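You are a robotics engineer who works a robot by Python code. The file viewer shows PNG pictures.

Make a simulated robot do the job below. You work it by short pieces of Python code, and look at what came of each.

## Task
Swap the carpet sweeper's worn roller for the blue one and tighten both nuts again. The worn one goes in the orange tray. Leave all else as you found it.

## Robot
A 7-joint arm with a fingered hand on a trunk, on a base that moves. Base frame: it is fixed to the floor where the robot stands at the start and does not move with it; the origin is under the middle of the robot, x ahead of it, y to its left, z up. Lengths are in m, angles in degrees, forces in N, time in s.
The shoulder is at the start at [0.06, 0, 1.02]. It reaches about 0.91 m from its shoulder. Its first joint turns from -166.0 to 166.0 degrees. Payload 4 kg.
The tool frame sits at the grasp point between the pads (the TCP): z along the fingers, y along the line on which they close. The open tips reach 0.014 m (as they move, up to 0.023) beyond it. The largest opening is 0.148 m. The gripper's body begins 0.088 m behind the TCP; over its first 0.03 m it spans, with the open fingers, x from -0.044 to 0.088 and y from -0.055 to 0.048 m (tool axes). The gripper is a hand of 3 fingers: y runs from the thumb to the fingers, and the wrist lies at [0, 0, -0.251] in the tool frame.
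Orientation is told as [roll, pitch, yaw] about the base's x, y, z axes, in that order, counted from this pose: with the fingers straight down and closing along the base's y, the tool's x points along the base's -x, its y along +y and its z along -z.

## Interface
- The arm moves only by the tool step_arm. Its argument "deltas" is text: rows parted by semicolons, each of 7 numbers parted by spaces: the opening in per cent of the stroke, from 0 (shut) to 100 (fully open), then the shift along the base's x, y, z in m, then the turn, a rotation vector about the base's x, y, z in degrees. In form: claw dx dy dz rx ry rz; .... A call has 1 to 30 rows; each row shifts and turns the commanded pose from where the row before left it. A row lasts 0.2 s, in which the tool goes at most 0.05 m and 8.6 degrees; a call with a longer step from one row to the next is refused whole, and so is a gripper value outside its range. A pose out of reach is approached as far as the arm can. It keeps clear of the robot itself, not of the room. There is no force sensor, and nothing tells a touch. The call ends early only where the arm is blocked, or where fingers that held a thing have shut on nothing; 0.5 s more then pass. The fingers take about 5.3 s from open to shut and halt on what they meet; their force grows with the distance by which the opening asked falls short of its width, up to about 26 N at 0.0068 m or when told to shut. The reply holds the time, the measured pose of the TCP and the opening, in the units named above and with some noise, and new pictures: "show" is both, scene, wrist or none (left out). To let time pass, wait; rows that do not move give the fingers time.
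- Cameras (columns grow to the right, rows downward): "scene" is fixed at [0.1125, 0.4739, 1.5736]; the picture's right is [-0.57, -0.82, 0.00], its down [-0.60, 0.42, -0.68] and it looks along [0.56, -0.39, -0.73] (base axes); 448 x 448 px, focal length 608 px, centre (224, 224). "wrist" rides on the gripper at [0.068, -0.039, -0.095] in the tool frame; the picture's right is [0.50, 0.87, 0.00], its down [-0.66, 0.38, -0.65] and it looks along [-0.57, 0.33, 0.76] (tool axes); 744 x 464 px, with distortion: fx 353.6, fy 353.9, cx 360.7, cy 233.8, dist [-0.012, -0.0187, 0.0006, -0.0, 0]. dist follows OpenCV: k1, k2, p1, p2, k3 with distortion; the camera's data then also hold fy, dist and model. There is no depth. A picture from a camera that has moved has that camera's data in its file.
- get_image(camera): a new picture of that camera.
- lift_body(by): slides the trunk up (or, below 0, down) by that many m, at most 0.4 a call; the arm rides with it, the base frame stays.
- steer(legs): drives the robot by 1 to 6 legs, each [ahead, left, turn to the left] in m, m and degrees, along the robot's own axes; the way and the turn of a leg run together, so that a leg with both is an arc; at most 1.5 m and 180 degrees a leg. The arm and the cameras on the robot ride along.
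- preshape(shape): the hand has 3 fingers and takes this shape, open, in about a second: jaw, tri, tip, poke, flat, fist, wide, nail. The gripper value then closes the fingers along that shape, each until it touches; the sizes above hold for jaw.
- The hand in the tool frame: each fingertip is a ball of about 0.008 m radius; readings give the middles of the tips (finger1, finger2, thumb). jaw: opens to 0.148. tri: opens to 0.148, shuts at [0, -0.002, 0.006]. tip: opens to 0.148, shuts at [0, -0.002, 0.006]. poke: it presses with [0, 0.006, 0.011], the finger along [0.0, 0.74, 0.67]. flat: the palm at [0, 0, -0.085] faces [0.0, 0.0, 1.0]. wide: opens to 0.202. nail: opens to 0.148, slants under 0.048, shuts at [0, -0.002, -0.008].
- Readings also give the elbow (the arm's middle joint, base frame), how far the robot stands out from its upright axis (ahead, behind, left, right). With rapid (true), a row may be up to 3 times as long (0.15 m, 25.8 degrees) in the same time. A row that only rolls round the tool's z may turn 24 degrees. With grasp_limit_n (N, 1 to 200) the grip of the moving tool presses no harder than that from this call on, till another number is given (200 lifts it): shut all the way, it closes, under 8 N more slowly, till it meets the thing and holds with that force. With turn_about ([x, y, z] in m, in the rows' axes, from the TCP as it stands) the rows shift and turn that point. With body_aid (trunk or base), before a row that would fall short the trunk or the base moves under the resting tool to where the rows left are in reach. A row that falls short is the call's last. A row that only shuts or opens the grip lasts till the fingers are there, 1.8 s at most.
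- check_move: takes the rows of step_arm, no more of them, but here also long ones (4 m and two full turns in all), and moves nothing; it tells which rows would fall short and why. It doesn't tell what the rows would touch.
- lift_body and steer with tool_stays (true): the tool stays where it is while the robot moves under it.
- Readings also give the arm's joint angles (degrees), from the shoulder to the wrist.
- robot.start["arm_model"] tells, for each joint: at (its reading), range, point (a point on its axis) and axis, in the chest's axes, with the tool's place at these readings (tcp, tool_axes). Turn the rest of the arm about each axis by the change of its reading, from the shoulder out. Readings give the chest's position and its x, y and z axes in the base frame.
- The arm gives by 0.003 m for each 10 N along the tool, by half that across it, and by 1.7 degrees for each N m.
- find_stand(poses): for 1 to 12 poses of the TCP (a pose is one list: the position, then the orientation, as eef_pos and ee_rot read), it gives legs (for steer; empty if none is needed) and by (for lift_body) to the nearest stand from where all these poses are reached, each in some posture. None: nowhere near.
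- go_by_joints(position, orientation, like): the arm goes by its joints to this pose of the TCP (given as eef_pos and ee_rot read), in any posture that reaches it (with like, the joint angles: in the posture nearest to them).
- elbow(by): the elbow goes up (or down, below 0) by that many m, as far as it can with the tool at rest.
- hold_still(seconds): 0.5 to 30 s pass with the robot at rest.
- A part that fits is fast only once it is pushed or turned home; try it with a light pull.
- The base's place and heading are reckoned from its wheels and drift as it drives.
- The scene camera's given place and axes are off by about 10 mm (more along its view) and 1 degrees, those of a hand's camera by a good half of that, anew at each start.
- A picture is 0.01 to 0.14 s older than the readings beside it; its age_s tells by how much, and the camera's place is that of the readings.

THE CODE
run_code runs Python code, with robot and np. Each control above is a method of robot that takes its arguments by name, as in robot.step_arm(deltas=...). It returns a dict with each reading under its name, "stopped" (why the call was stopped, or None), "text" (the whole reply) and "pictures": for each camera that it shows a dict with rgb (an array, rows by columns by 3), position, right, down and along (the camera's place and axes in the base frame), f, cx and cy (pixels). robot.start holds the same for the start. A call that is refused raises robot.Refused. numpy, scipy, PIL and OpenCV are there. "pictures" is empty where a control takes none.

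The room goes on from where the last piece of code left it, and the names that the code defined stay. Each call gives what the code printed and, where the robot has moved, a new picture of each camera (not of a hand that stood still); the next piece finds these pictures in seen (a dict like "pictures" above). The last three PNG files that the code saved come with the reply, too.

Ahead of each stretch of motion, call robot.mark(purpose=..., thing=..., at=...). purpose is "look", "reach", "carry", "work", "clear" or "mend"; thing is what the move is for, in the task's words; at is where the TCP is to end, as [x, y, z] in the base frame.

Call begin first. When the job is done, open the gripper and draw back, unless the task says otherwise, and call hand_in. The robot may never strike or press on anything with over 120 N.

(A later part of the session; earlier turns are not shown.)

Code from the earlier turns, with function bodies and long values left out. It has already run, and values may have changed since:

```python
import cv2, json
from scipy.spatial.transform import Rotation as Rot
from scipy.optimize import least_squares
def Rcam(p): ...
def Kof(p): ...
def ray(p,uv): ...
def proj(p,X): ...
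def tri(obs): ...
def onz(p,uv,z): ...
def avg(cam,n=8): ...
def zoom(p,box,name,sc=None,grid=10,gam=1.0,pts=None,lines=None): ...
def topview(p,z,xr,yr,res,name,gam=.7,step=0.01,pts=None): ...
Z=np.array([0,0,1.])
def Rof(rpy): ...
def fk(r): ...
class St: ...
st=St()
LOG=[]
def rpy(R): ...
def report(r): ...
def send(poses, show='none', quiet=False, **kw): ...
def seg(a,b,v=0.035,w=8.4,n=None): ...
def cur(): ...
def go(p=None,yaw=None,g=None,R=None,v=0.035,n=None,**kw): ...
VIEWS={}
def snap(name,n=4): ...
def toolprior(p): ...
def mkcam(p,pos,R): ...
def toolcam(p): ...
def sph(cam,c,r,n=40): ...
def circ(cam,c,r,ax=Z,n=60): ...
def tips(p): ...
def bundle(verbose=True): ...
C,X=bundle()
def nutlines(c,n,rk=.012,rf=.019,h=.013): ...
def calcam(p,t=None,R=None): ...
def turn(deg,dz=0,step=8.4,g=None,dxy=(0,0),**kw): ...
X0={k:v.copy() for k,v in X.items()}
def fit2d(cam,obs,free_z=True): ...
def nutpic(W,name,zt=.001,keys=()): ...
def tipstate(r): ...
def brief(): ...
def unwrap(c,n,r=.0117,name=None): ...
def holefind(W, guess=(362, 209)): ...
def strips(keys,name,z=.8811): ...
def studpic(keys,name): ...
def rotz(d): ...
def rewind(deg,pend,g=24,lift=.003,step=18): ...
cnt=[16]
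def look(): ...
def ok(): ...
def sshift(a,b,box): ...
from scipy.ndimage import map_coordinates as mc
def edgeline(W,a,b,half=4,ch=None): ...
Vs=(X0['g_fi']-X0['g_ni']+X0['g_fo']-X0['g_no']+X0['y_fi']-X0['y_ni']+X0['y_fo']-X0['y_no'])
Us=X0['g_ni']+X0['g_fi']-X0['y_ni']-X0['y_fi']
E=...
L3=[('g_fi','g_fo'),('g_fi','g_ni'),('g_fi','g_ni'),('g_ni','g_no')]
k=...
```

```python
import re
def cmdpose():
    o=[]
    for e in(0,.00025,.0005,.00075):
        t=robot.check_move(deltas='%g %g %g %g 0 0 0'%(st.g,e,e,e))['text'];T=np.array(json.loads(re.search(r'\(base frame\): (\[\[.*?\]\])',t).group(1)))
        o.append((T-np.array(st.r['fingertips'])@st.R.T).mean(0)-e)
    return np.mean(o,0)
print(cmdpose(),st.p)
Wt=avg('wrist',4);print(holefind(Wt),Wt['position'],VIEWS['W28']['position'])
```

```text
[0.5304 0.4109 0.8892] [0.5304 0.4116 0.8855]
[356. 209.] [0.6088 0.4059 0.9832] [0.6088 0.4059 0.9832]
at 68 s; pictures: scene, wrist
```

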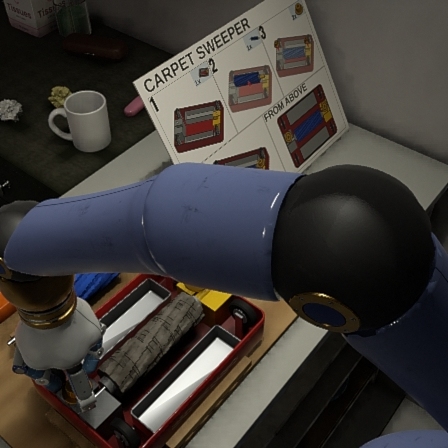

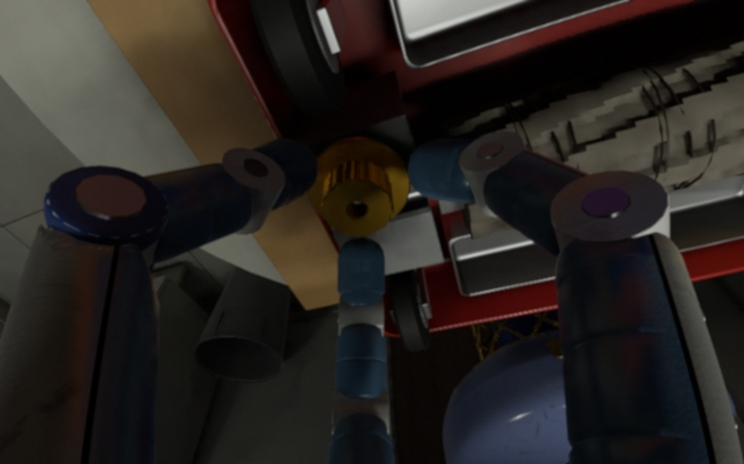

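```python
print(robot.check_move(deltas='24 0 0 0 0 0 0')['text'])
print(robot.check_move(deltas='24 0 0 -0.01 0 0 0')['text'])
print(st.p+np.array(st.r['fingertips'])@st.R.T)
for p,R,g,r in LOG[-17:]:print(r['time_s'],g,p,rpy(R)[2].round(1),r['ee_rot'],(np.array(r['eef_pos'])-p).round(4),r['joint angles'],[k for k in r if k not in robot.start])
```

```text
every row is in reach
fingertips at the last pose, as now bent (base frame): [[0.542, 0.388, 0.883], [0.505, 0.412, 0.883], [0.544, 0.432, 0.883]]
every row is in reach
fingertips at the last pose, as now bent (base frame): [[0.542, 0.388, 0.873], [0.505, 0.412, 0.873], [0.544, 0.432, 0.873]]
[[0.5418 0.3887 0.8792]
 [0.5051 0.413  0.8792]
 [0.5439 0.4325 0.8799]]
24.4 0 [0.5304 0.4117 0.8828] 38.0 [0.3, 0.0, 38.1] [ 0.0008 -0.0006  0.0013] [0.9, 34.5, 29.2, 92.8, -18.7, 57.7, -78.1] ["joints allow a turn about the tool's z of"]
27.3 0 [0.5304 0.4117 0.8848] 146.0 [-0.2, 0.0, 146.3] [-0.0026  0.0008  0.0007] [17.0, 43.3, 55.6, 93.6, -38.9, 64.1, -171.4] ["joints allow a turn about the tool's z of"]
32.8 24 [0.5304 0.4115 0.8828] 150.0 [0.1, -0.1, 149.8] [ 0.0007 -0.0008  0.0011] [-37.4, 33.5, -24.0, 92.9, 15.6, 57.1, 144.2] ["joints allow a turn about the tool's z of"]
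33.9 0 [0.5304 0.4115 0.8828] 150.0 [0.1, -0.1, 150.1] [ 0.0012 -0.0013  0.0012] [-37.4, 33.5, -24.0, 92.8, 15.4, 57.1, 144.1] ["joints allow a turn about the tool's z of"]
37.1 0 [0.5304 0.4115 0.884 ] -93.0 [0.0, 0.1, -92.8] [-0.0004 -0.0012  0.0008] [-18.8, 31.2, 1.7, 93.1, -0.9, 55.6, 39.5] ["joints allow a turn about the tool's z of"]
40.2 0 [0.5304 0.4115 0.8852] 24.0 [0.0, 0.4, 24.2] [ 0.0002 -0.0017  0.0005] [1.3, 34.4, 29.7, 92.8, -19.1, 58.3, -64.1] ["joints allow a turn about the tool's z of"]
43.3 0 [0.5304 0.4115 0.8864] 141.0 [-0.2, 0.1, 141.2] [ 0.0004 -0.0011  0.0001] [16.7, 42.7, 54.8, 93.3, -38.2, 64.2, -167.1] ["joints allow a turn about the tool's z of"]
43.9 0 [0.5304 0.4115 0.8894] 141.0 [-0.2, 0.2, 140.9] [-0.0005 -0.0009 -0.0003] [16.7, 42.6, 54.9, 93.1, -38.1, 64.4, -167.1] ["joints allow a turn about the tool's z of"]
44.3 0 [0.5304 0.4115 0.8849] 141.0 [-0.3, 0.2, 140.9] [-0.0002 -0.0014  0.0012] [16.7, 42.8, 54.8, 93.3, -38.2, 64.0, -167.1] ["joints allow a turn about the tool's z of"]
49.9 24 [0.5302 0.4113 0.8841] 147.0 [-0.1, -0.2, 147.3] [ 0.0001 -0.0003  0.0013] [-37.5, 33.1, -24.2, 93.2, 15.7, 57.1, 146.7] ["joints allow a turn about the tool's z of"]
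51.0 0 [0.5302 0.4113 0.8841] 147.0 [-0.2, 0.0, 147.2] [ 0.0003 -0.0006  0.0011] [-37.6, 33.1, -24.3, 93.1, 15.6, 57.1, 146.8] ["joints allow a turn about the tool's z of"]
54.6 0 [0.5302 0.4113 0.8854] -95.0 [0.0, 0.2, -94.7] [-0.0004  0.0001  0.0002] [-17.5, 30.9, 3.7, 93.3, -2.3, 55.6, 42.4] ["joints allow a turn about the tool's z of"]
58.0 0 [0.5302 0.4113 0.8866] 23.0 [-0.1, -0.2, 23.6] [-0.0005  0.0005  0.0022] [0.8, 33.8, 29.2, 93.2, -18.8, 57.7, -63.3] ["joints allow a turn about the tool's z of"]
61.3 0 [0.5302 0.4113 0.8874] 141.0 [0.0, 0.2, 141.5] [-0.0001 -0.0012  0.0007] [16.6, 42.5, 54.6, 93.1, -37.9, 64.5, -167.9] ["joints allow a turn about the tool's z of"]
61.9 0 [0.5302 0.4113 0.8904] 141.0 [0.0, 0.2, 141.4] [ 0.     -0.0001  0.0016] [16.7, 42.3, 54.8, 92.9, -37.6, 64.9, -168.0] ["joints allow a turn about the tool's z of"]
62.5 0 [0.5302 0.4113 0.8862] 141.0 [-0.1, 0.3, 141.4] [ 0.0002 -0.0012  0.0016] [16.5, 42.5, 54.6, 93.1, -37.8, 64.4, -167.7] ["joints allow a turn about the tool's z of"]
68.1 24 [0.5304 0.4116 0.8855] 147.0 [-0.1, -0.3, 147.0] [ 0.0022 -0.0018  0.0034] [-35.8, 32.6, -22.1, 92.8, 14.2, 57.4, 147.9] ["joints allow a turn about the tool's z of"]
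at 68 s; pictures: scene, wrist
```

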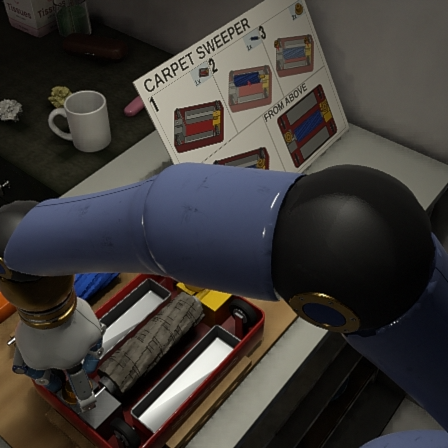

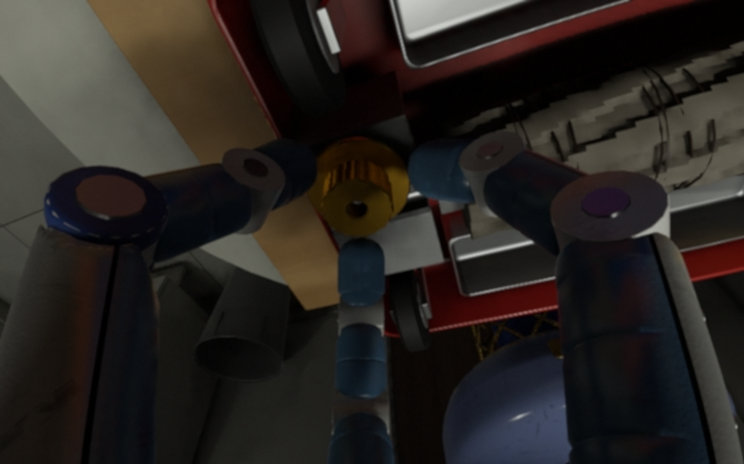

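```python
def sync(pr=True):
    p=cmdpose();d=(p-st.p)*1000
    if np.abs(d).max()>.3:
        if pr:print('   sync',d.round(1))
        st.p=p
sync()
go([0.5295,0.4116,0.885],yaw=143,n=1,quiet=True);brief();k,uv=look();sync()
assert np.linalg.norm(uv-[361.5,212])<6
go(g=0,n=1,quiet=True);ks=[look()[0]];sync()
for dz in(.0012,.0012):
    if not ok():break
    turn(179,dz,quiet=True);ks.append(look()[0]);sync()
brief()
studpic(ks,'a.png');nutpic(VIEWS[ks[0]],'b.png');nutpic(VIEWS[ks[-1]],'c.png')
for kk in ks:print(kk,sshift(VIEWS['W8']['scene'],VIEWS[kk]['scene'],(125,400,175,444)))
```

```text
sync [-0.  -0.7  3.7]
yaw 143 (143.5) z 0.8850 err [ 1.3 -1.  -1.1] w 0.0345 rad [25.6 25.4 24.9] ang [ 1.  0. -0.] z [6.3 6.3 5.6] j3,j7 -22.9 151.3
   W29 hole [359. 213.]
   W30 hole [359.5 210. ]
yaw 143 (143.6) z 0.8850 err [ 0.4 -0.8 -0. ] w 0.0206 rad [18.5 19.4 17.3] ang [ 1. -0.  0.] z [6.3 5.9 5.3] j3,j7 -22.9 151.3
   W31 hole [362. 210.]
   sync [-0.3  0.5  1.2]
yaw -38 (-37.4) z 0.8874 err [ 1.4 -1.3 -1.6] w 0.0205 rad [18.5 20.1 17.1] ang [ 1. -0. -1.] z [6.3 7.4 6.2] j3,j7 16.1 -9.1
   W32 hole [361.5 210. ]
   sync [ 0.2 -0.5  0.9]
yaw 141 (141.4) z 0.8895 err [ 0.8 -0.  -3.1] w 0.0199 rad [21.2 19.  17.1] ang [-2. -1. -1.] z [5.7 7.5 6.2] j3,j7 56.2 -166.7
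tool [0.5298 0.4108 0.8851] [ -0.01   0.06 143.56]
tool [0.5298 0.4118 0.8864] [ -0.06   0.04 141.42]
W30 [-0.06  0.05  1.  ]
W31 [-0.03  0.03  1.  ]
W32 [-0.06  0.01  0.99]
at 79 s; pictures: scene, wrist, a.png, b.png, c.png
```

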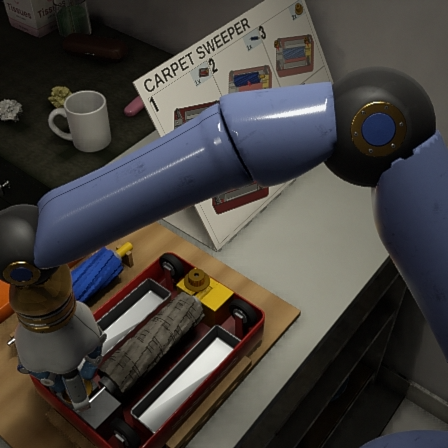

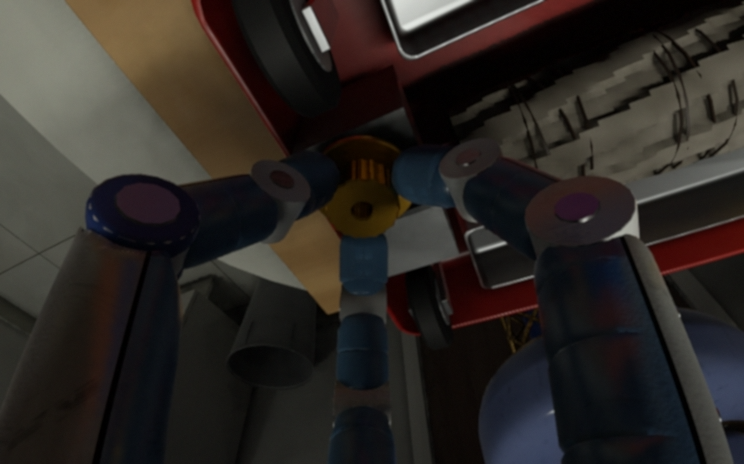

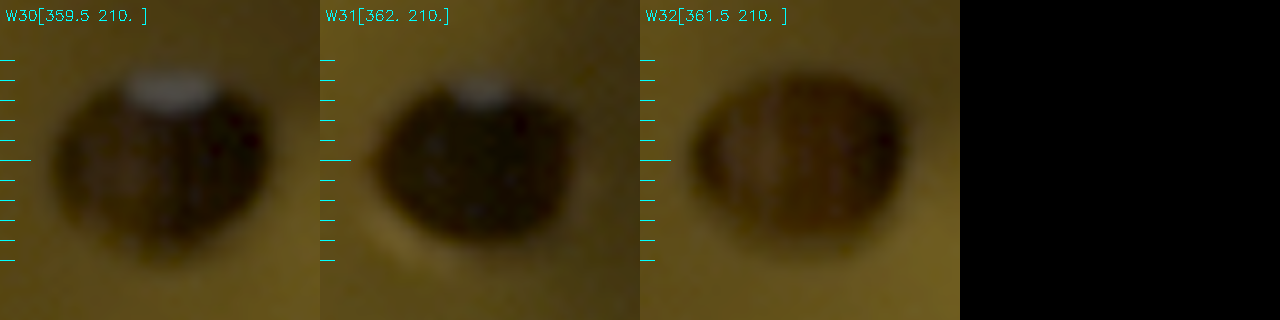

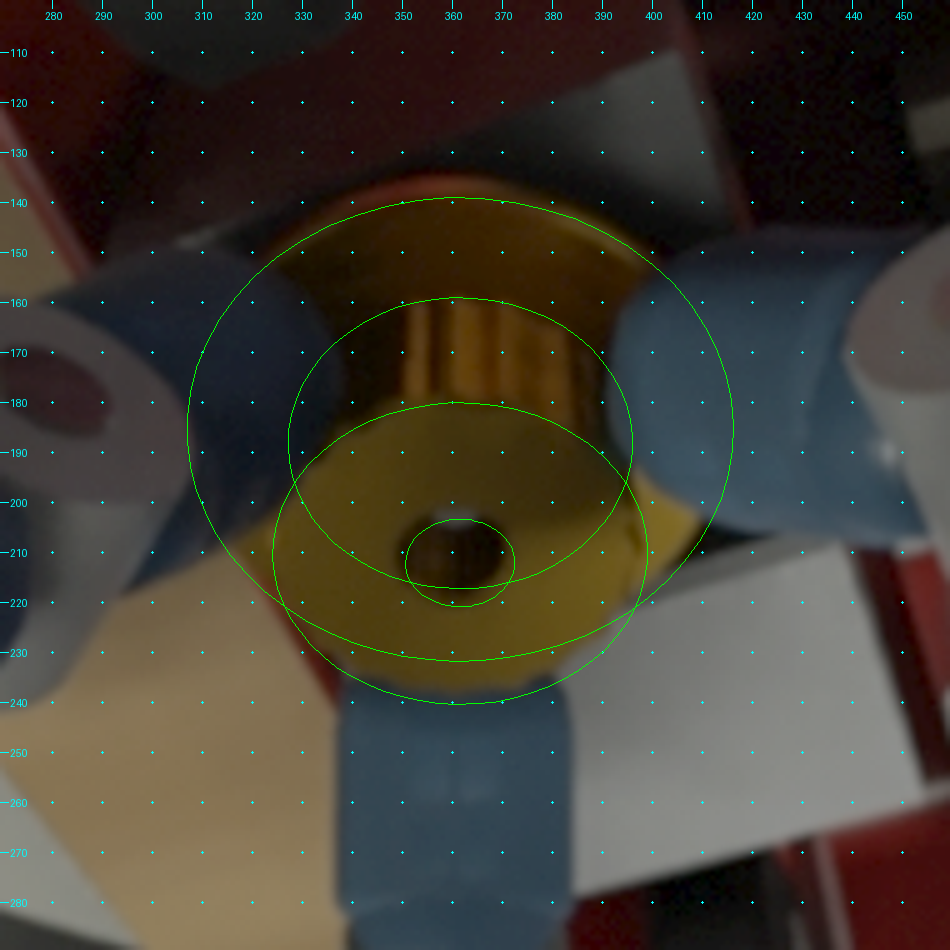

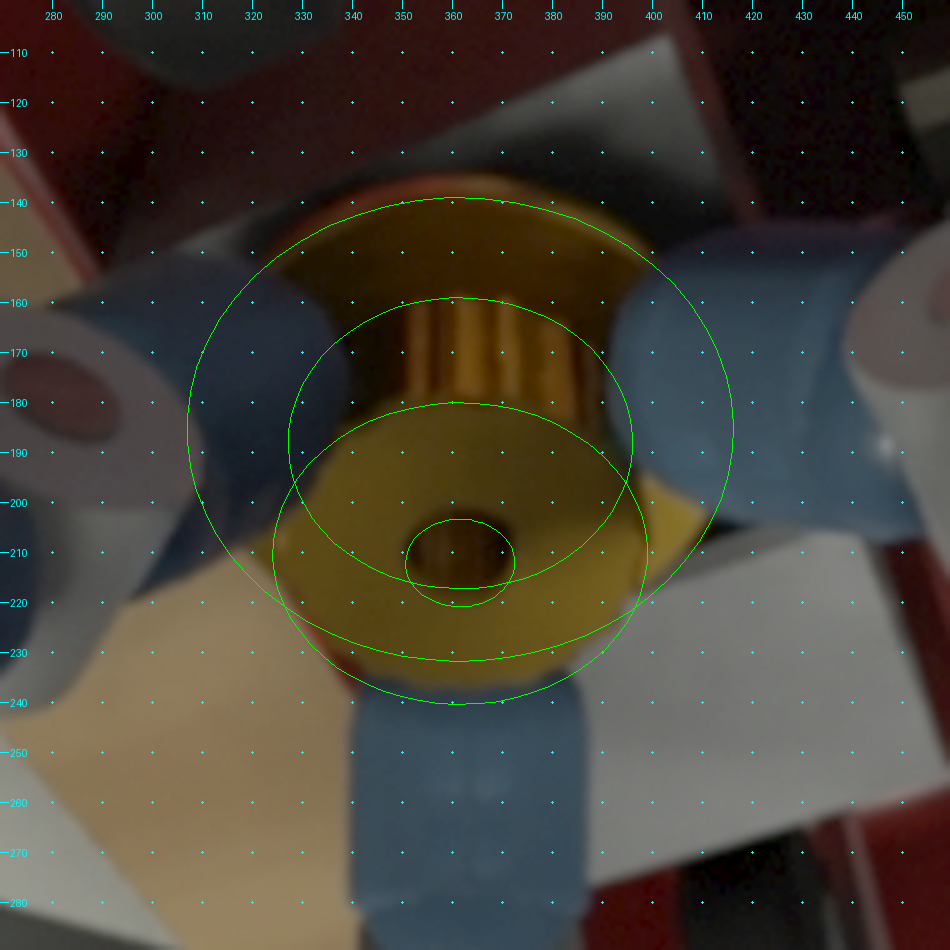

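```python
k0=ks[-1]
go(st.p+[0,0,.003],n=2,quiet=True);brief();k,uv=look();print(cmdpose()-st.p)
nutpic(VIEWS[k],'b.png')
def lifted(k0,k):
    print('scene',sshift(VIEWS['W8']['scene'],VIEWS[k]['scene'],(125,400,175,444)),'wheel',sshift(VIEWS[k0],VIEWS[k],(270,10,360,110)),'block',sshift(VIEWS[k0],VIEWS[k],(392,240,500,340)),'nut',sshift(VIEWS[k0],VIEWS[k],(338,165,388,230)))
lifted(k0,k)
```

```text
yaw 141 (141.4) z 0.8925 err [ 1.1 -1.2 -2.8] w 0.0197 rad [20.6 19.6 17.1] ang [-1. -4. -1.] z [6.6 6.8 6.2] j3,j7 56.3 -166.8
   W33 hole [362.  209.5]
[ 0.0002 -0.0001 -0.0003]
tool [0.5303 0.4105 0.8895] [  0.06  -0.02 141.35]
scene [ 0.02 -0.85  0.99] wheel [ 1.5  -0.19  1.  ] block [-0.11 -0.1   1.  ] nut [ 0.85 -0.18  0.97]
at 80 s; pictures: scene, wrist, b.png
```

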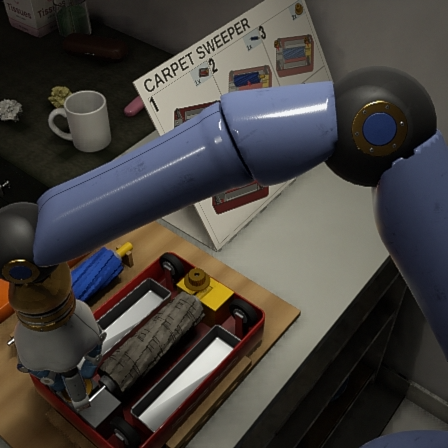

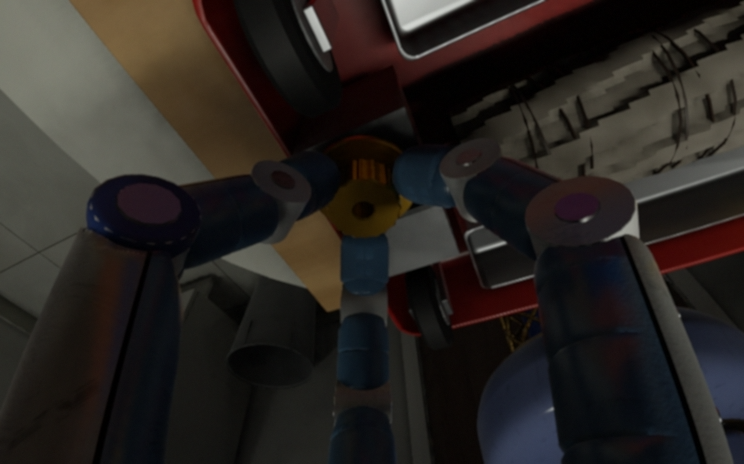

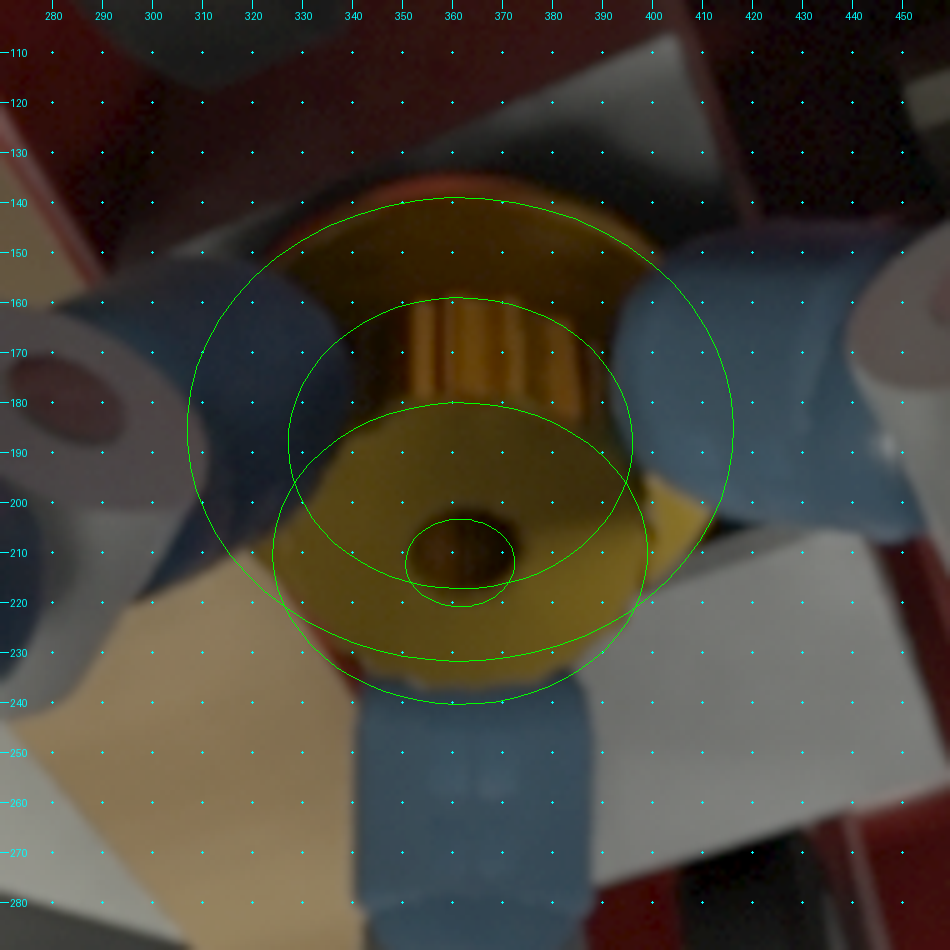

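```python
MASK=np.zeros((464,744),np.uint8)
for poly in ([(0,230),(40,160),(220,140),(300,128),(345,150),(345,215),(270,255),(205,275),(185,464),(0,464)],[(744,300),(680,165),(520,122),(430,128),(378,150),(378,215),(450,232),(520,280),(525,464),(744,464)],[(326,220),(396,220),(396,464),(326,464)]):cv2.fillPoly(MASK,[np.int32(poly)],1)
cv2.ellipse(MASK,(361,186),(62,59),0,0,360,1,-1)
POSE={'g':np.array([.0059,.0002,-.46]),'y':np.array([.0035,.0005,-.46])}
def blockfit(W,b='g',hole=None,draw=None,mask=MASK,store=False):
    c=calcam(W);n0=X0['nutG' if b=='g' else 'nutY'];x=POSE[b].copy()
    g=W['rgb'].astype(float);g=g[...,2] if b=='g' else g[...,1]-g[...,2]
    ed=[(b+'_fi',b+'_fo'),(b+'_ni',b+'_fi'),(b+'_no',b+'_ni')]+([(b+'_fo',b+'_no')] if b=='y' else [])
    cen=np.mean([X0[b+s] for s in('_fi','_fo','_ni','_no')],0)
    for half in(7,3.5):
        T=lambda q,x=x:rotz(x[2])@(q-n0)+n0+[x[0],x[1],0]
        D=[];ss=np.arange(-half,half+.01,.1)
        for a,e in ed:
            A,B=T(X0[a]),T(X0[e]);L=np.linalg.norm(B-A);d3=(B-A)/L;o3=np.cross(d3,Z);o3*=np.sign(o3@(A-T(cen)))
            for t in np.arange(.003,L-.003,.001):
                if L>.06 and abs(t-L/2)<.009:continue
                q,q2,q3=proj(c,[A+d3*t,A+d3*(t+.001),A+d3*t+o3*.001]);d=(q2-q)/np.linalg.norm(q2-q);nn=np.array([-d[1],d[0]]);nn*=np.sign(nn@(q3-q))
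                if not(8<q[0]<735 and 8<q[1]<455) or mask[int(q[1]),int(q[0])]:continue
                pr=np.mean([mc(g,(q+d*e_+np.outer(ss,nn))[:,::-1].T,order=1) for e_ in(-1,0,1)],0);gr=-np.gradient(pr)
                if gr.max()<.35:continue
                w=np.maximum(gr-.5*gr.max(),0);uv=q+nn*(w@ss)/w.sum();D.append((a,e,onz(c,uv,.8652),uv))
        def rs(x):
            T=lambda q:rotz(x[2])@(q-n0)+n0+[x[0],x[1],0];TT={k:T(X0[k]) for k in X0 if k[:2]==b+'_'}
            return [np.cross(q-TT[a],(TT[e]-TT[a])/np.linalg.norm(TT[e]-TT[a]))[2]*1000 for a,e,q,_ in D]+[(x[2]-POSE[b][2])*.5]
        s=least_squares(rs,x,x_scale=[.001,.001,1],loss='cauchy',f_scale=.3);x=s.x
    ax=n0+[x[0],x[1],0];ax[2]=.8805;uv=holefind(W) if hole is None else hole
    p0,p1=proj(c,[ax,ax+.005*Z]);rise=5*(uv[1]-p0[1])/(p1[1]-p0[1])
    print('   block n',len(D),'mad',np.median(np.abs(s.fun)).round(2),'rot',x[2].round(2),'axis',ax[:2],'tool',c['tool'][0],'hole',uv,'axis px',p0.round(1),'rise',rise.round(2))
    if draw:zoom(c,(240,60,500,320),draw,gam=.6,sc=4,pts=[d[3] for d in D],lines=nutlines(c,ax+rise*.001*Z,.012,.019))
    if store:POSE[b]=x
    return ax,rise,c['tool'][0]
for kk in('W16','W20','W22','W26','W28','W29','W30','W32','W33'):print(kk,end='');blockfit(VIEWS[kk])
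go(st.p-[0,0,.0045],n=1,quiet=True);brief();sync()
go(g=24,n=1,quiet=True);brief();sync()
def rewind(deg,pend,g=24,lift=.003,step=20):
    s=np.sign(deg);p0,Ra=st.p,st.R;top=np.array([pend[0],pend[1],max(p0[2],pend[2]+lift)])
    P=[(g,top,rotz(8*s)@Ra)]
    mid=deg-20*s;n=int(np.ceil(abs(mid)/step))
    P+=[(g,top,rotz(8*s+mid*k/n)@Ra) for k in range(1,n+1)]
    P+=[(g,(top+pend)/2,rotz(deg-4*s)@Ra),(g,np.array(pend),rotz(deg)@Ra)]
    return send(P,quiet=True)
rewind(-360,[0.5295,0.4116,0.886]);brief();sync();k,uv=look();blockfit(VIEWS[k],draw='a.png')
```

```text
W16   block n 54 mad 0.07 rot -0.5 axis [0.5298 0.4113] tool [0.5308 0.4111 0.8841] hole [361. 212.] axis px [360.9 210.1] rise 1.04
W20   block n 55 mad 0.13 rot -0.23 axis [0.5288 0.4109] tool [0.5301 0.4104 0.8866] hole [361.  209.5] axis px [360.7 206.4] rise 1.71
W22   block n 54 mad 0.06 rot -0.36 axis [0.5301 0.4119] tool [0.5306 0.4108 0.885 ] hole [359. 211.] axis px [358.4 207.2] rise 2.04
W26   block n 51 mad 0.11 rot -0.36 axis [0.5294 0.4109] tool [0.5308 0.4098 0.8881] hole [358.5 209.5] axis px [358.8 204.1] rise 3.04
W28   block n 51 mad 0.08 rot -0.48 axis [0.5298 0.4116] tool [0.5318 0.4097 0.8886] hole [356. 209.] axis px [356.4 204.5] rise 2.51
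W29   block n 57 mad 0.09 rot -0.38 axis [0.53   0.4117] tool [0.5303 0.4107 0.8843] hole [359. 213.] axis px [358.5 208.1] rise 2.64
W30   block n 50 mad 0.09 rot -0.36 axis [0.5302 0.4116] tool [0.5298 0.4108 0.8851] hole [359.5 210. ] axis px [358.9 204.9] rise 2.75
W32   block n 59 mad 0.15 rot -0.25 axis [0.5295 0.4119] tool [0.5298 0.4118 0.8864] hole [361.5 210. ] axis px [361.1 204.1] rise 3.24
W33   block n 57 mad 0.08 rot -0.37 axis [0.5275 0.4099] tool [0.5303 0.4105 0.8895] hole [362.  209.5] axis px [364.4 204.4] rise 2.88
yaw 141 (141.5) z 0.8880 err [ 0.5 -0.1 -1.2] w 0.0197 rad [20.6 19.6 17.1] ang [-1. -4. -1.] z [6.6 6.8 6.2] j3,j7 56.1 -166.7
yaw 141 (141.5) z 0.8880 err [ 0.5 -0.6 -1.4] w 0.0361 rad [25.8 26.2 25.9] ang [-1.  1. -2.] z [6.1 5.9 5.1] j3,j7 56.2 -166.7
   sync [ 0.5 -0.6 -0.4]
yaw 141 (141.2) z 0.8860 err [-0.8 -0.5  0. ] w 0.0357 rad [25.8 26.2 25.9] ang [-1.  1. -2.] z [6.1 5.9 5.1] j3,j7 -22.8 153.8
   W34 hole [362.  210.5]
   block n 60 mad 0.14 rot -0.35 axis [0.5289 0.4117] tool [0.5289 0.4117 0.8861] hole [362.  210.5] axis px [361.8 203.9] rise 3.64
at 86 s; pictures: scene, wrist, a.png
```

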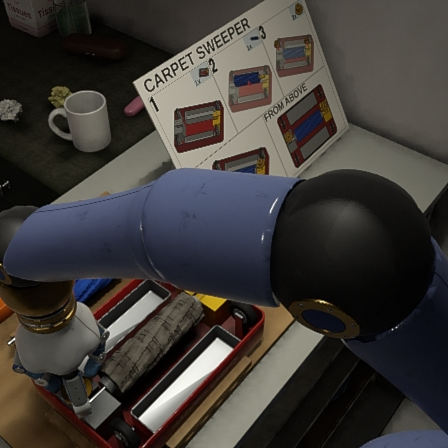

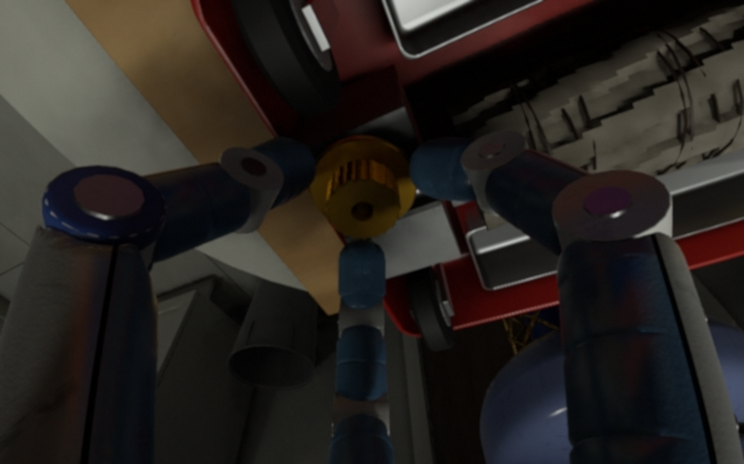

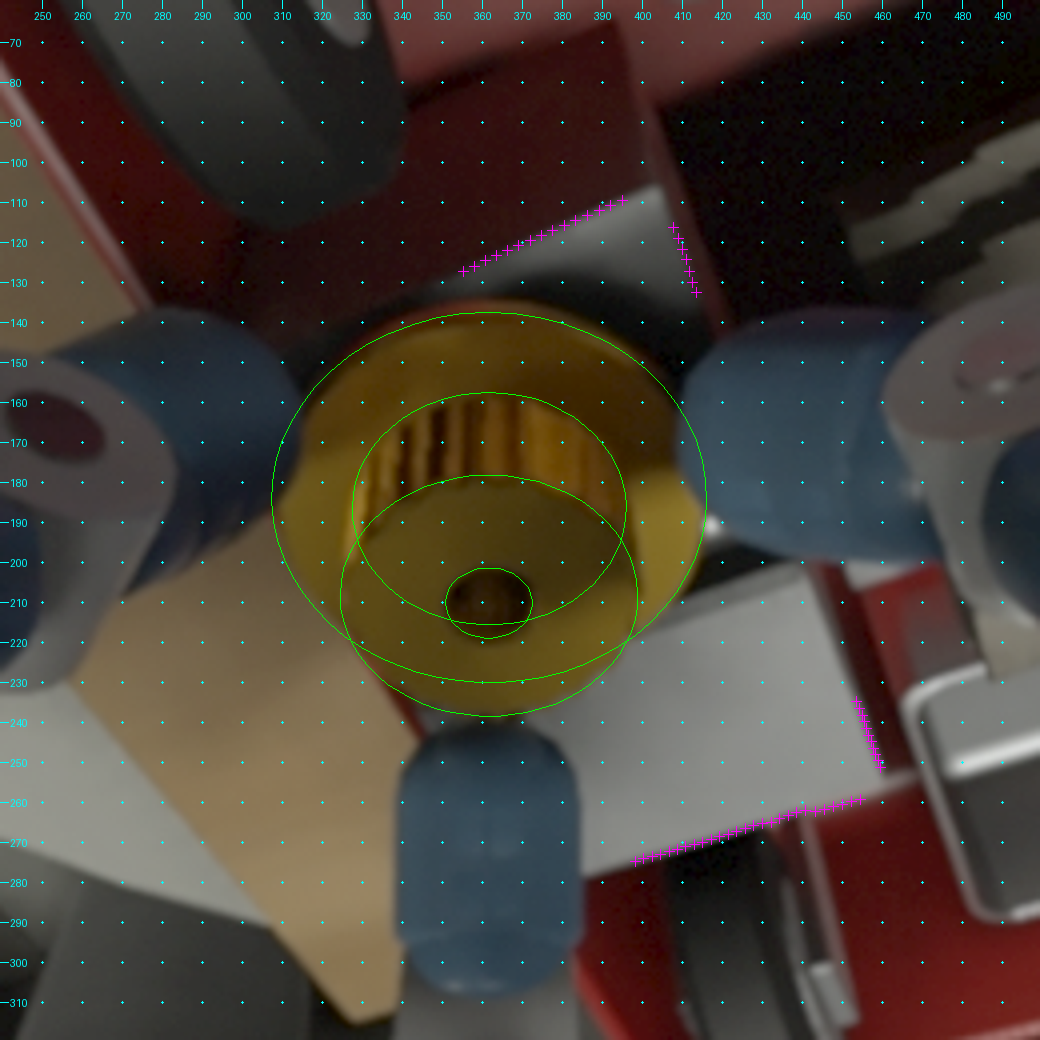

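```python
def stroke(deg,dzs,n=30):
    s=np.sign(deg);m=len(dzs);at={int(round(i*(n-3)/max(m-1,1)))+1:d for i,d in enumerate(dzs)}
    stp=(abs(deg)-8*m)/(n-m);P=[];p=st.p.copy();a=0
    for i in range(n):
        if i in at:p=p+[0,0,at[i]];a+=8*s
        else:a+=stp*s
        P.append((st.g,p,rotz(a)@st.R))
    return send(P,quiet=True)
def unscrew_once(b,rise,dzs=(.0005,.0007,.0008,.0008)):
    go(g=0,n=1,quiet=True);k0,_=look();sync()
    if not ok():raise RuntimeError('grip')
    stroke(359,dzs);good=ok();k,uv=look();sync()
    ax,r2,t=blockfit(VIEWS[k],b);print('   gain',round(r2-rise,2),'scene',sshift(VIEWS['W8']['scene'],VIEWS[k]['scene'],(125,400,175,444)))
    if not good:raise RuntimeError('grip')
    return k,r2,t
def regrip(b,rise,xy,deg=-359):
    zg=.8805+rise*.001+.0018
    t=toolprior(VIEWS['W%d'%cnt[0]])[0]
    go(st.p-[0,0,max(.001,t[2]-zg+.0005)],n=1,quiet=True)
    go(g=24,n=1,quiet=True);sync()
    rewind(deg,[xy[0],xy[1],zg]);brief();sync();k,uv=look();ax,r2,t=blockfit(VIEWS[k],b)
    if np.linalg.norm(uv-[361.5,211])>6:raise RuntimeError('off centre')
    return r2
rise=3.64
k,r2,t=unscrew_once('g',rise)
nutpic(VIEWS[k],'a.png')
```

```text
W35 hole [361.  210.5]
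   sync [-0.2  0.4  0.2]
yaw 141 (141.3) z 0.8862 err [-0.1 -0.8  0. ] w 0.0211 rad [19.6 18.6 17.4] ang [ 0. -4. -1.] z [6.1 5.8 5.5] j3,j7 -22.8 153.8
yaw 140 (141.0) z 0.8890 err [ 0.2 -0.5 -1.5] w 0.0209 rad [20.6 18.6 17.4] ang [-3. -4. -1.] z [5.1 5.8 5.5] j3,j7 56.3 -166.2
   W36 hole [363.5 209.5]
   sync [-0.3  0.4 -0.4]
   block n 60 mad 0.14 rot -0.35 axis [0.5296 0.4116] tool [0.5294 0.4118 0.8876] hole [363.5 209.5] axis px [361.9 200.5] rise 5.05
   gain 1.41 scene [-0.13  0.13  0.99]
tool [0.5294 0.4118 0.8876] [  0.24  -0.08 140.95]
at 94 s; pictures: scene, wrist, a.png
```

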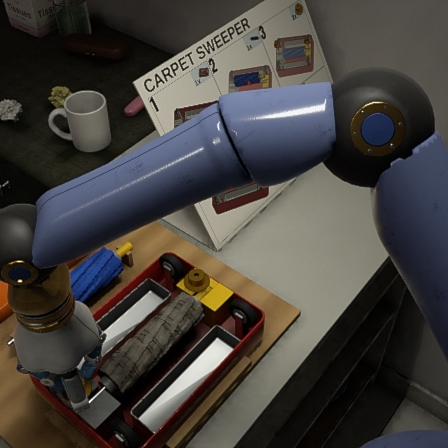

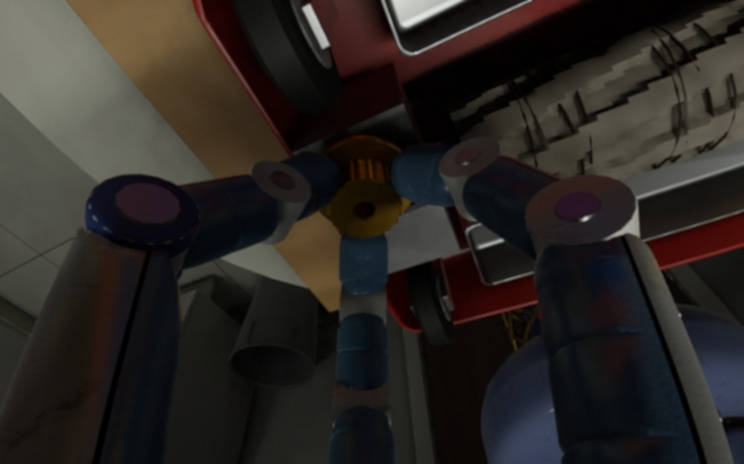

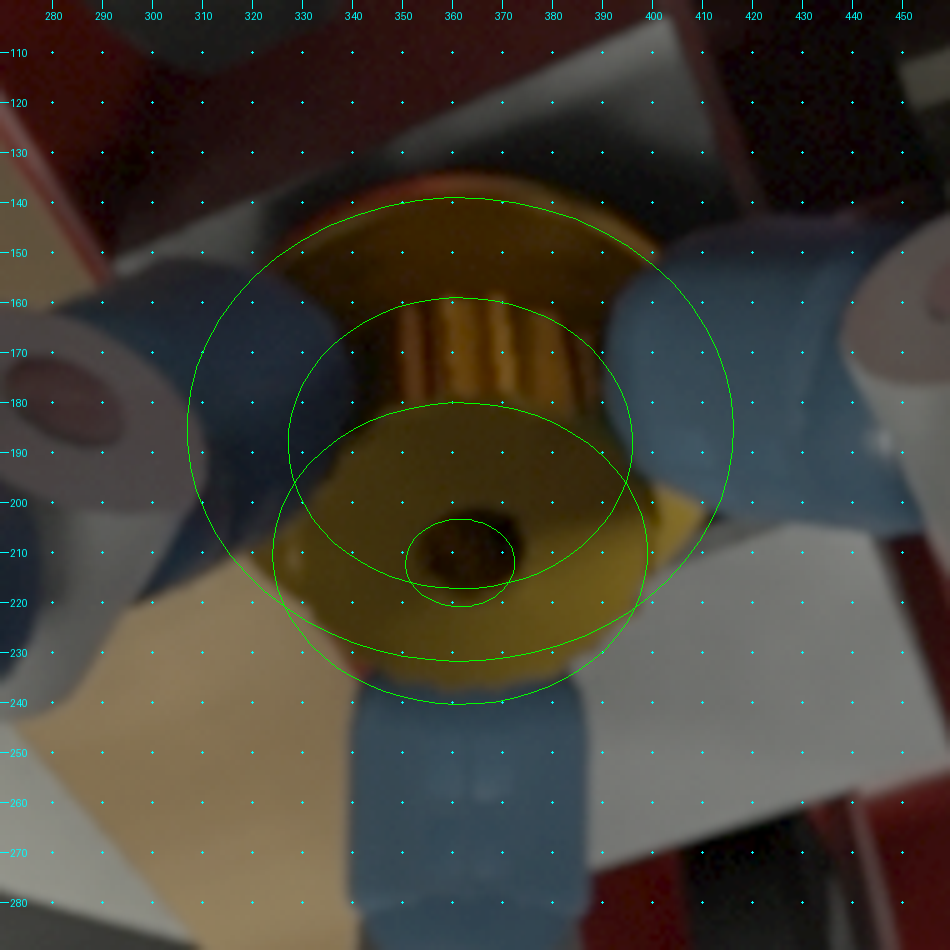

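```python
k0=k
go(st.p+[0,0,.003],n=2,quiet=True);brief();k,uv=look();blockfit(VIEWS[k]);lifted(k0,k);nutpic(VIEWS[k],'a.png')
```

```text
yaw 140 (140.8) z 0.8916 err [-0.  -0.1 -0.2] w 0.0209 rad [20.6 18.6 17.4] ang [-3. -4. -1.] z [5.1 5.8 5.5] j3,j7 56.5 -166.1
   W37 hole [364. 209.]
   block n 57 mad 0.21 rot -0.48 axis [0.529  0.4119] tool [0.5288 0.4124 0.8914] hole [364. 209.] axis px [362.8 194.1] rise 8.74
scene [-0.14  0.15  0.99] wheel [ 1.31 -2.76  1.  ] block [-0.03 -4.41  0.99] nut [ 0.11 -0.03  0.99]
tool [0.5288 0.4124 0.8914] [  0.23  -0.09 140.74]
at 94 s; pictures: scene, wrist, a.png
```

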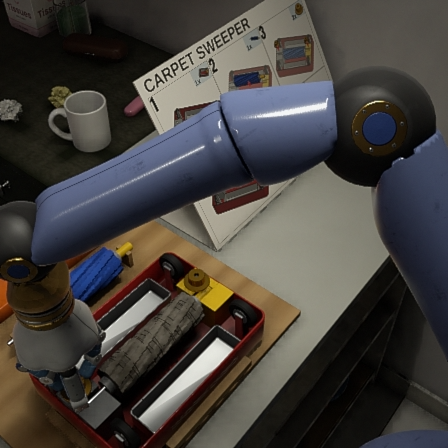

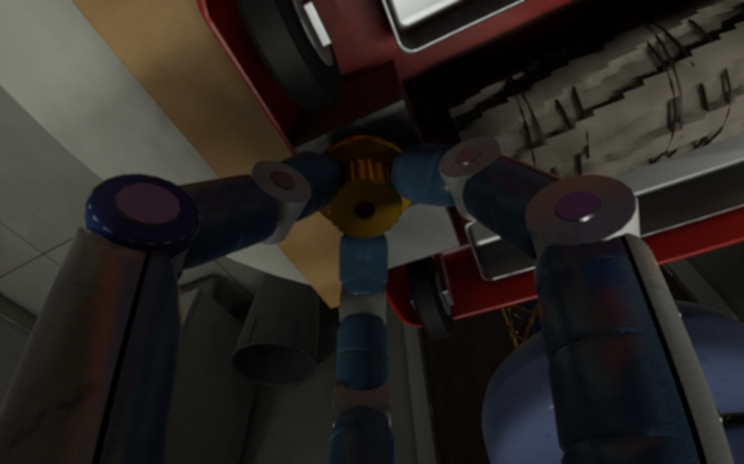

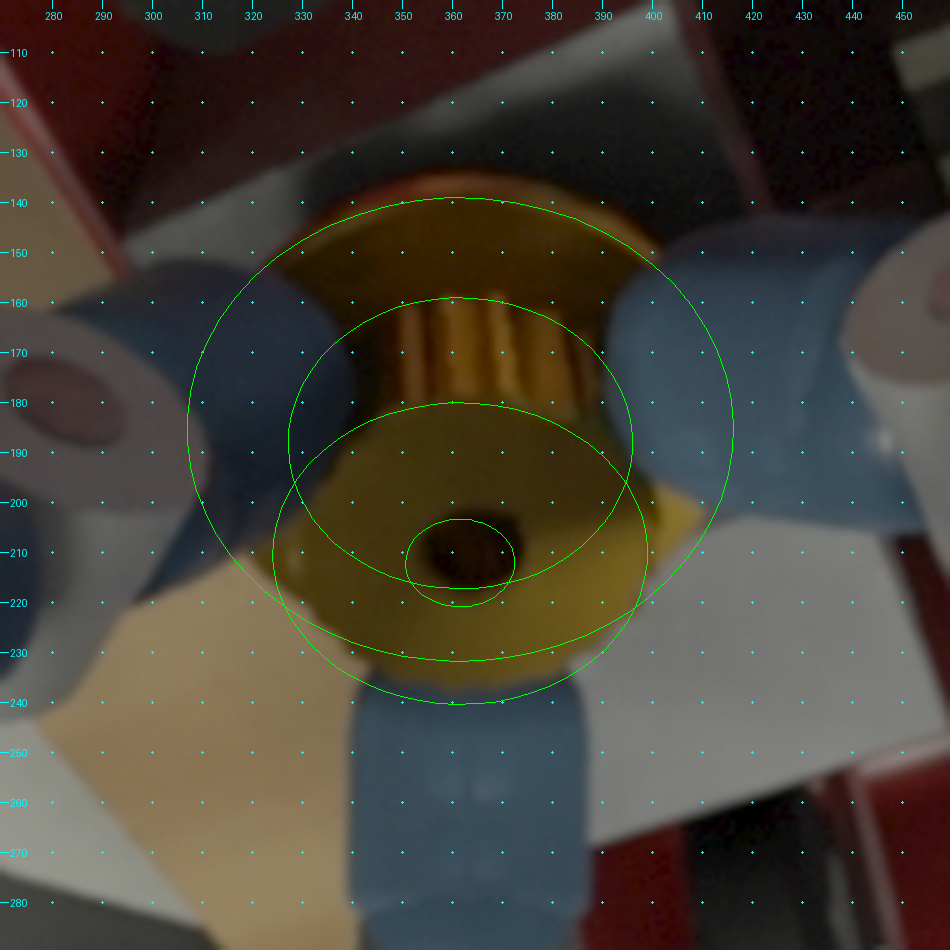

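```python
th=np.radians(16.35);U=np.array([-np.sin(th),np.cos(th),0]);V=np.array([np.cos(th),np.sin(th),0])
def P3(u,v,z):return u*U+v*V+z*Z
cand=[P3(.312,.76,.81),P3(.368,.66,.805),P3(-.11,.56,.805)];print(cand)
topview(C['W1'],.806,(.3,.9),(.3,.7),.0006,'a.png',step=.04,pts=cand)
topview(C['W2'],.810,(.3,.9),(-.05,.7),.0006,'b.png',step=.04,pts=cand)
print(tri([(C['S'],np.array((300.3,314.5))),(C['W0'],np.array((291,152)))]))
topview(calcam(VIEWS['W13']),.810,(.45,.9),(.25,.7),.0005,'c.png',step=.04,pts=cand)
```

```text
[array([0.6414, 0.5133, 0.81  ]), array([0.5297, 0.5389, 0.805 ]), array([0.5683, 0.0521, 0.805 ])]
(array([0.493 , 0.0791, 0.8017]), [array([0.1, 0.3]), array([-0.3,  0.5])])
at 94 s; pictures: a.png, b.png, c.png
```

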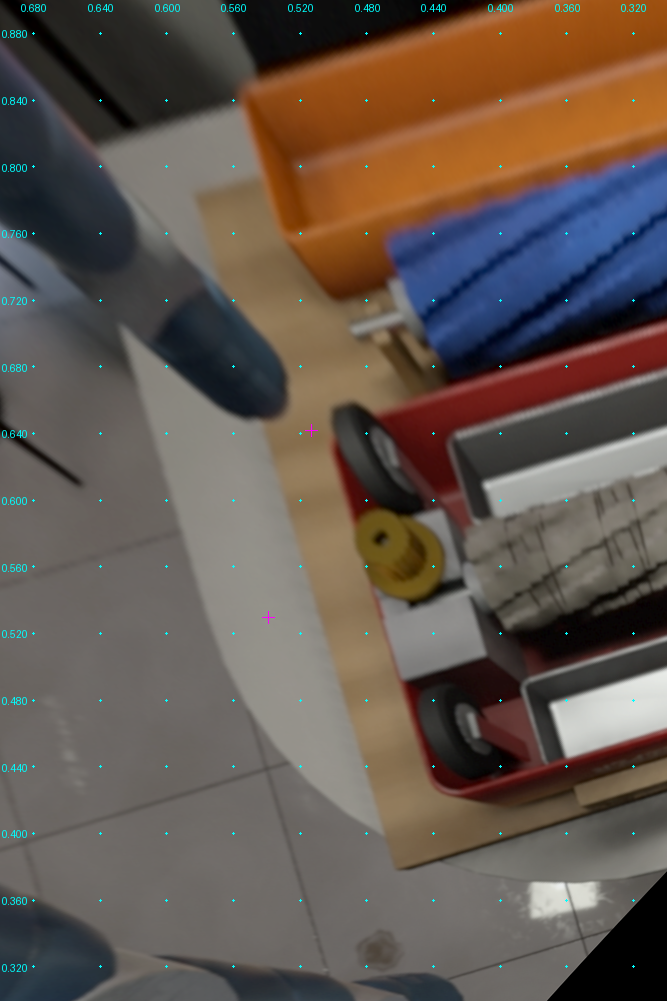

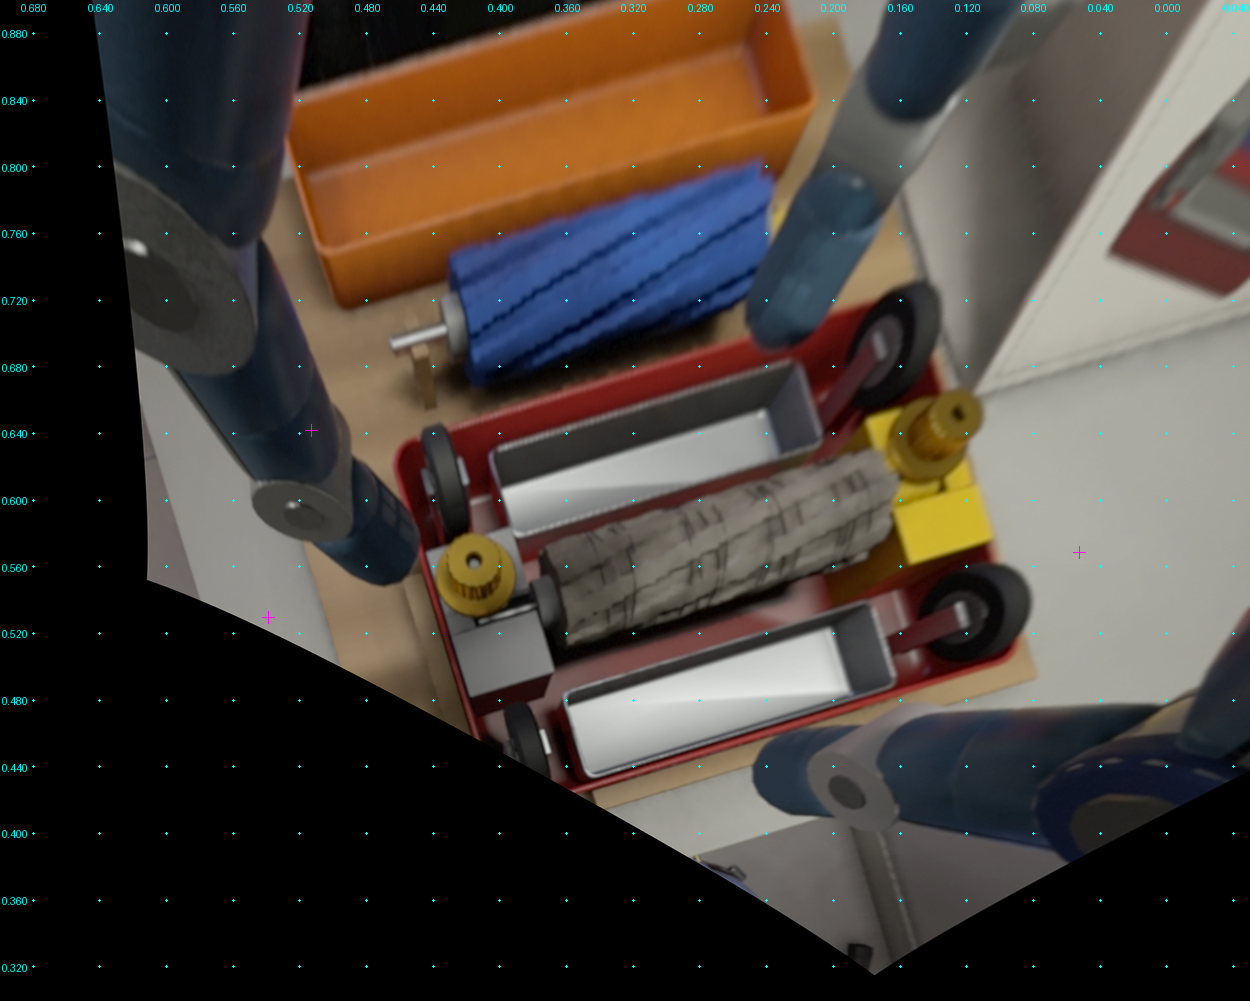

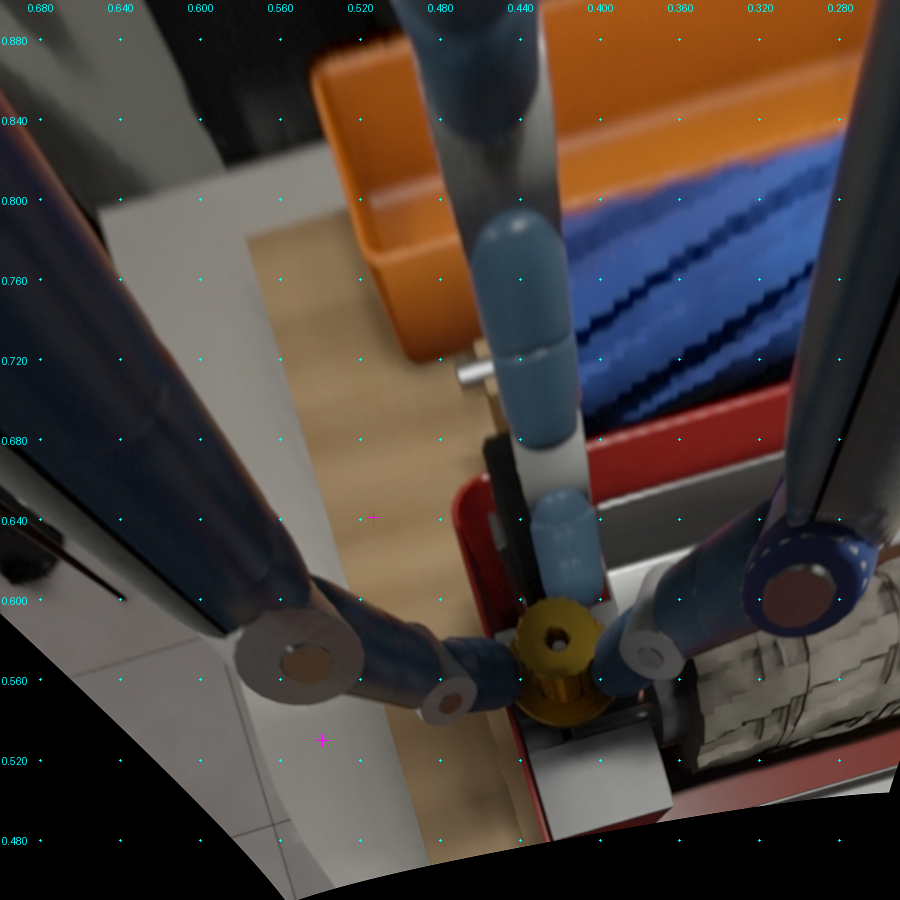

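```python
from scipy.interpolate import PchipInterpolator
def path(wps,**kw):
    # wps: (row index, position, yaw change from now, grip); smooth through them
    t=[0]+[w[0] for w in wps];Pp=PchipInterpolator(t,[st.p]+[np.array(w[1],float) for w in wps]);ya=[0]+[w[2] for w in wps]
    P=[(next(w[3] for w in wps if w[0]>=i),Pp(i),rotz(np.interp(i,t,ya))@st.R) for i in range(1,t[-1]+1)]
    return P
def rows_of(P):
    rows=[];p,R=st.p,st.R
    for g,pn,Rn in P:
        rows.append('%.2f %.6f %.6f %.6f %.4f %.4f %.4f'%(g,*(pn-p),*Rot.from_matrix(Rn@R.T).as_rotvec(degrees=True)));p,R=pn,Rn
    return '; '.join(rows)
PB=P3(-.185,.55,.820);PA=P3(-.112,.56,.820);print(PA,PB)
robot.mark(purpose='carry',thing='nut of the grey block',at=list(PB))
p0=st.p.copy()
P=path([(3,p0+[0,0,.016],0,0),(6,p0+[0,-.015,.04],-25,0),(15,[.572,.10,.93],-100,0),(19,PB+[0,.012,.07],-133,0),(23,PB+[0,0,.012],-164,0),(26,PB,-164,0)])
print(robot.check_move(deltas=rows_of(P))['text'])
send(P);brief();k,uv=look();nutpic(VIEWS[k],'a.png')
```

```text
[0.5689 0.0502 0.82  ] [ 0.5798 -0.0227  0.82  ]
every row is in reach
fingertips at the last pose, as now bent (base frame): [[0.567, -0.008, 0.814], [0.599, -0.02, 0.814], [0.573, -0.039, 0.814]]
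t 99.8 stop None | cmd [ 0.5798 -0.0227  0.82  ] [  0.   0. -24.] | meas [0.5805, -0.0236, 0.8212] [-0.1, 0.1, -23.3] | fk [ 0.5806 -0.0237  0.8199] [ -0.1   0.1 -23.4]
   w 0.0208 tips [[0.0158, 0.0078, 0.0053], [-0.0149, 0.0098, 0.0052], [0.0, -0.0164, 0.0051]] q [46.2, 35.3, 16.6, 101.3, -13.5, 45.4, -73.8] chest [0.0736, 0.1047, 1.018]
yaw -24 (-23.3) z 0.8200 err [ 0.7 -0.9  0.5] w 0.0208 rad [17.6 17.8 16.4] ang [-4. -3.  0.] z [5.3 5.2 5.1] j3,j7 16.6 -73.8
   W38 hole [367. 208.]
tool [ 0.58   -0.0229  0.8208] [ -0.09   0.08 -23.33]
at 100 s; pictures: scene, wrist, a.png
```

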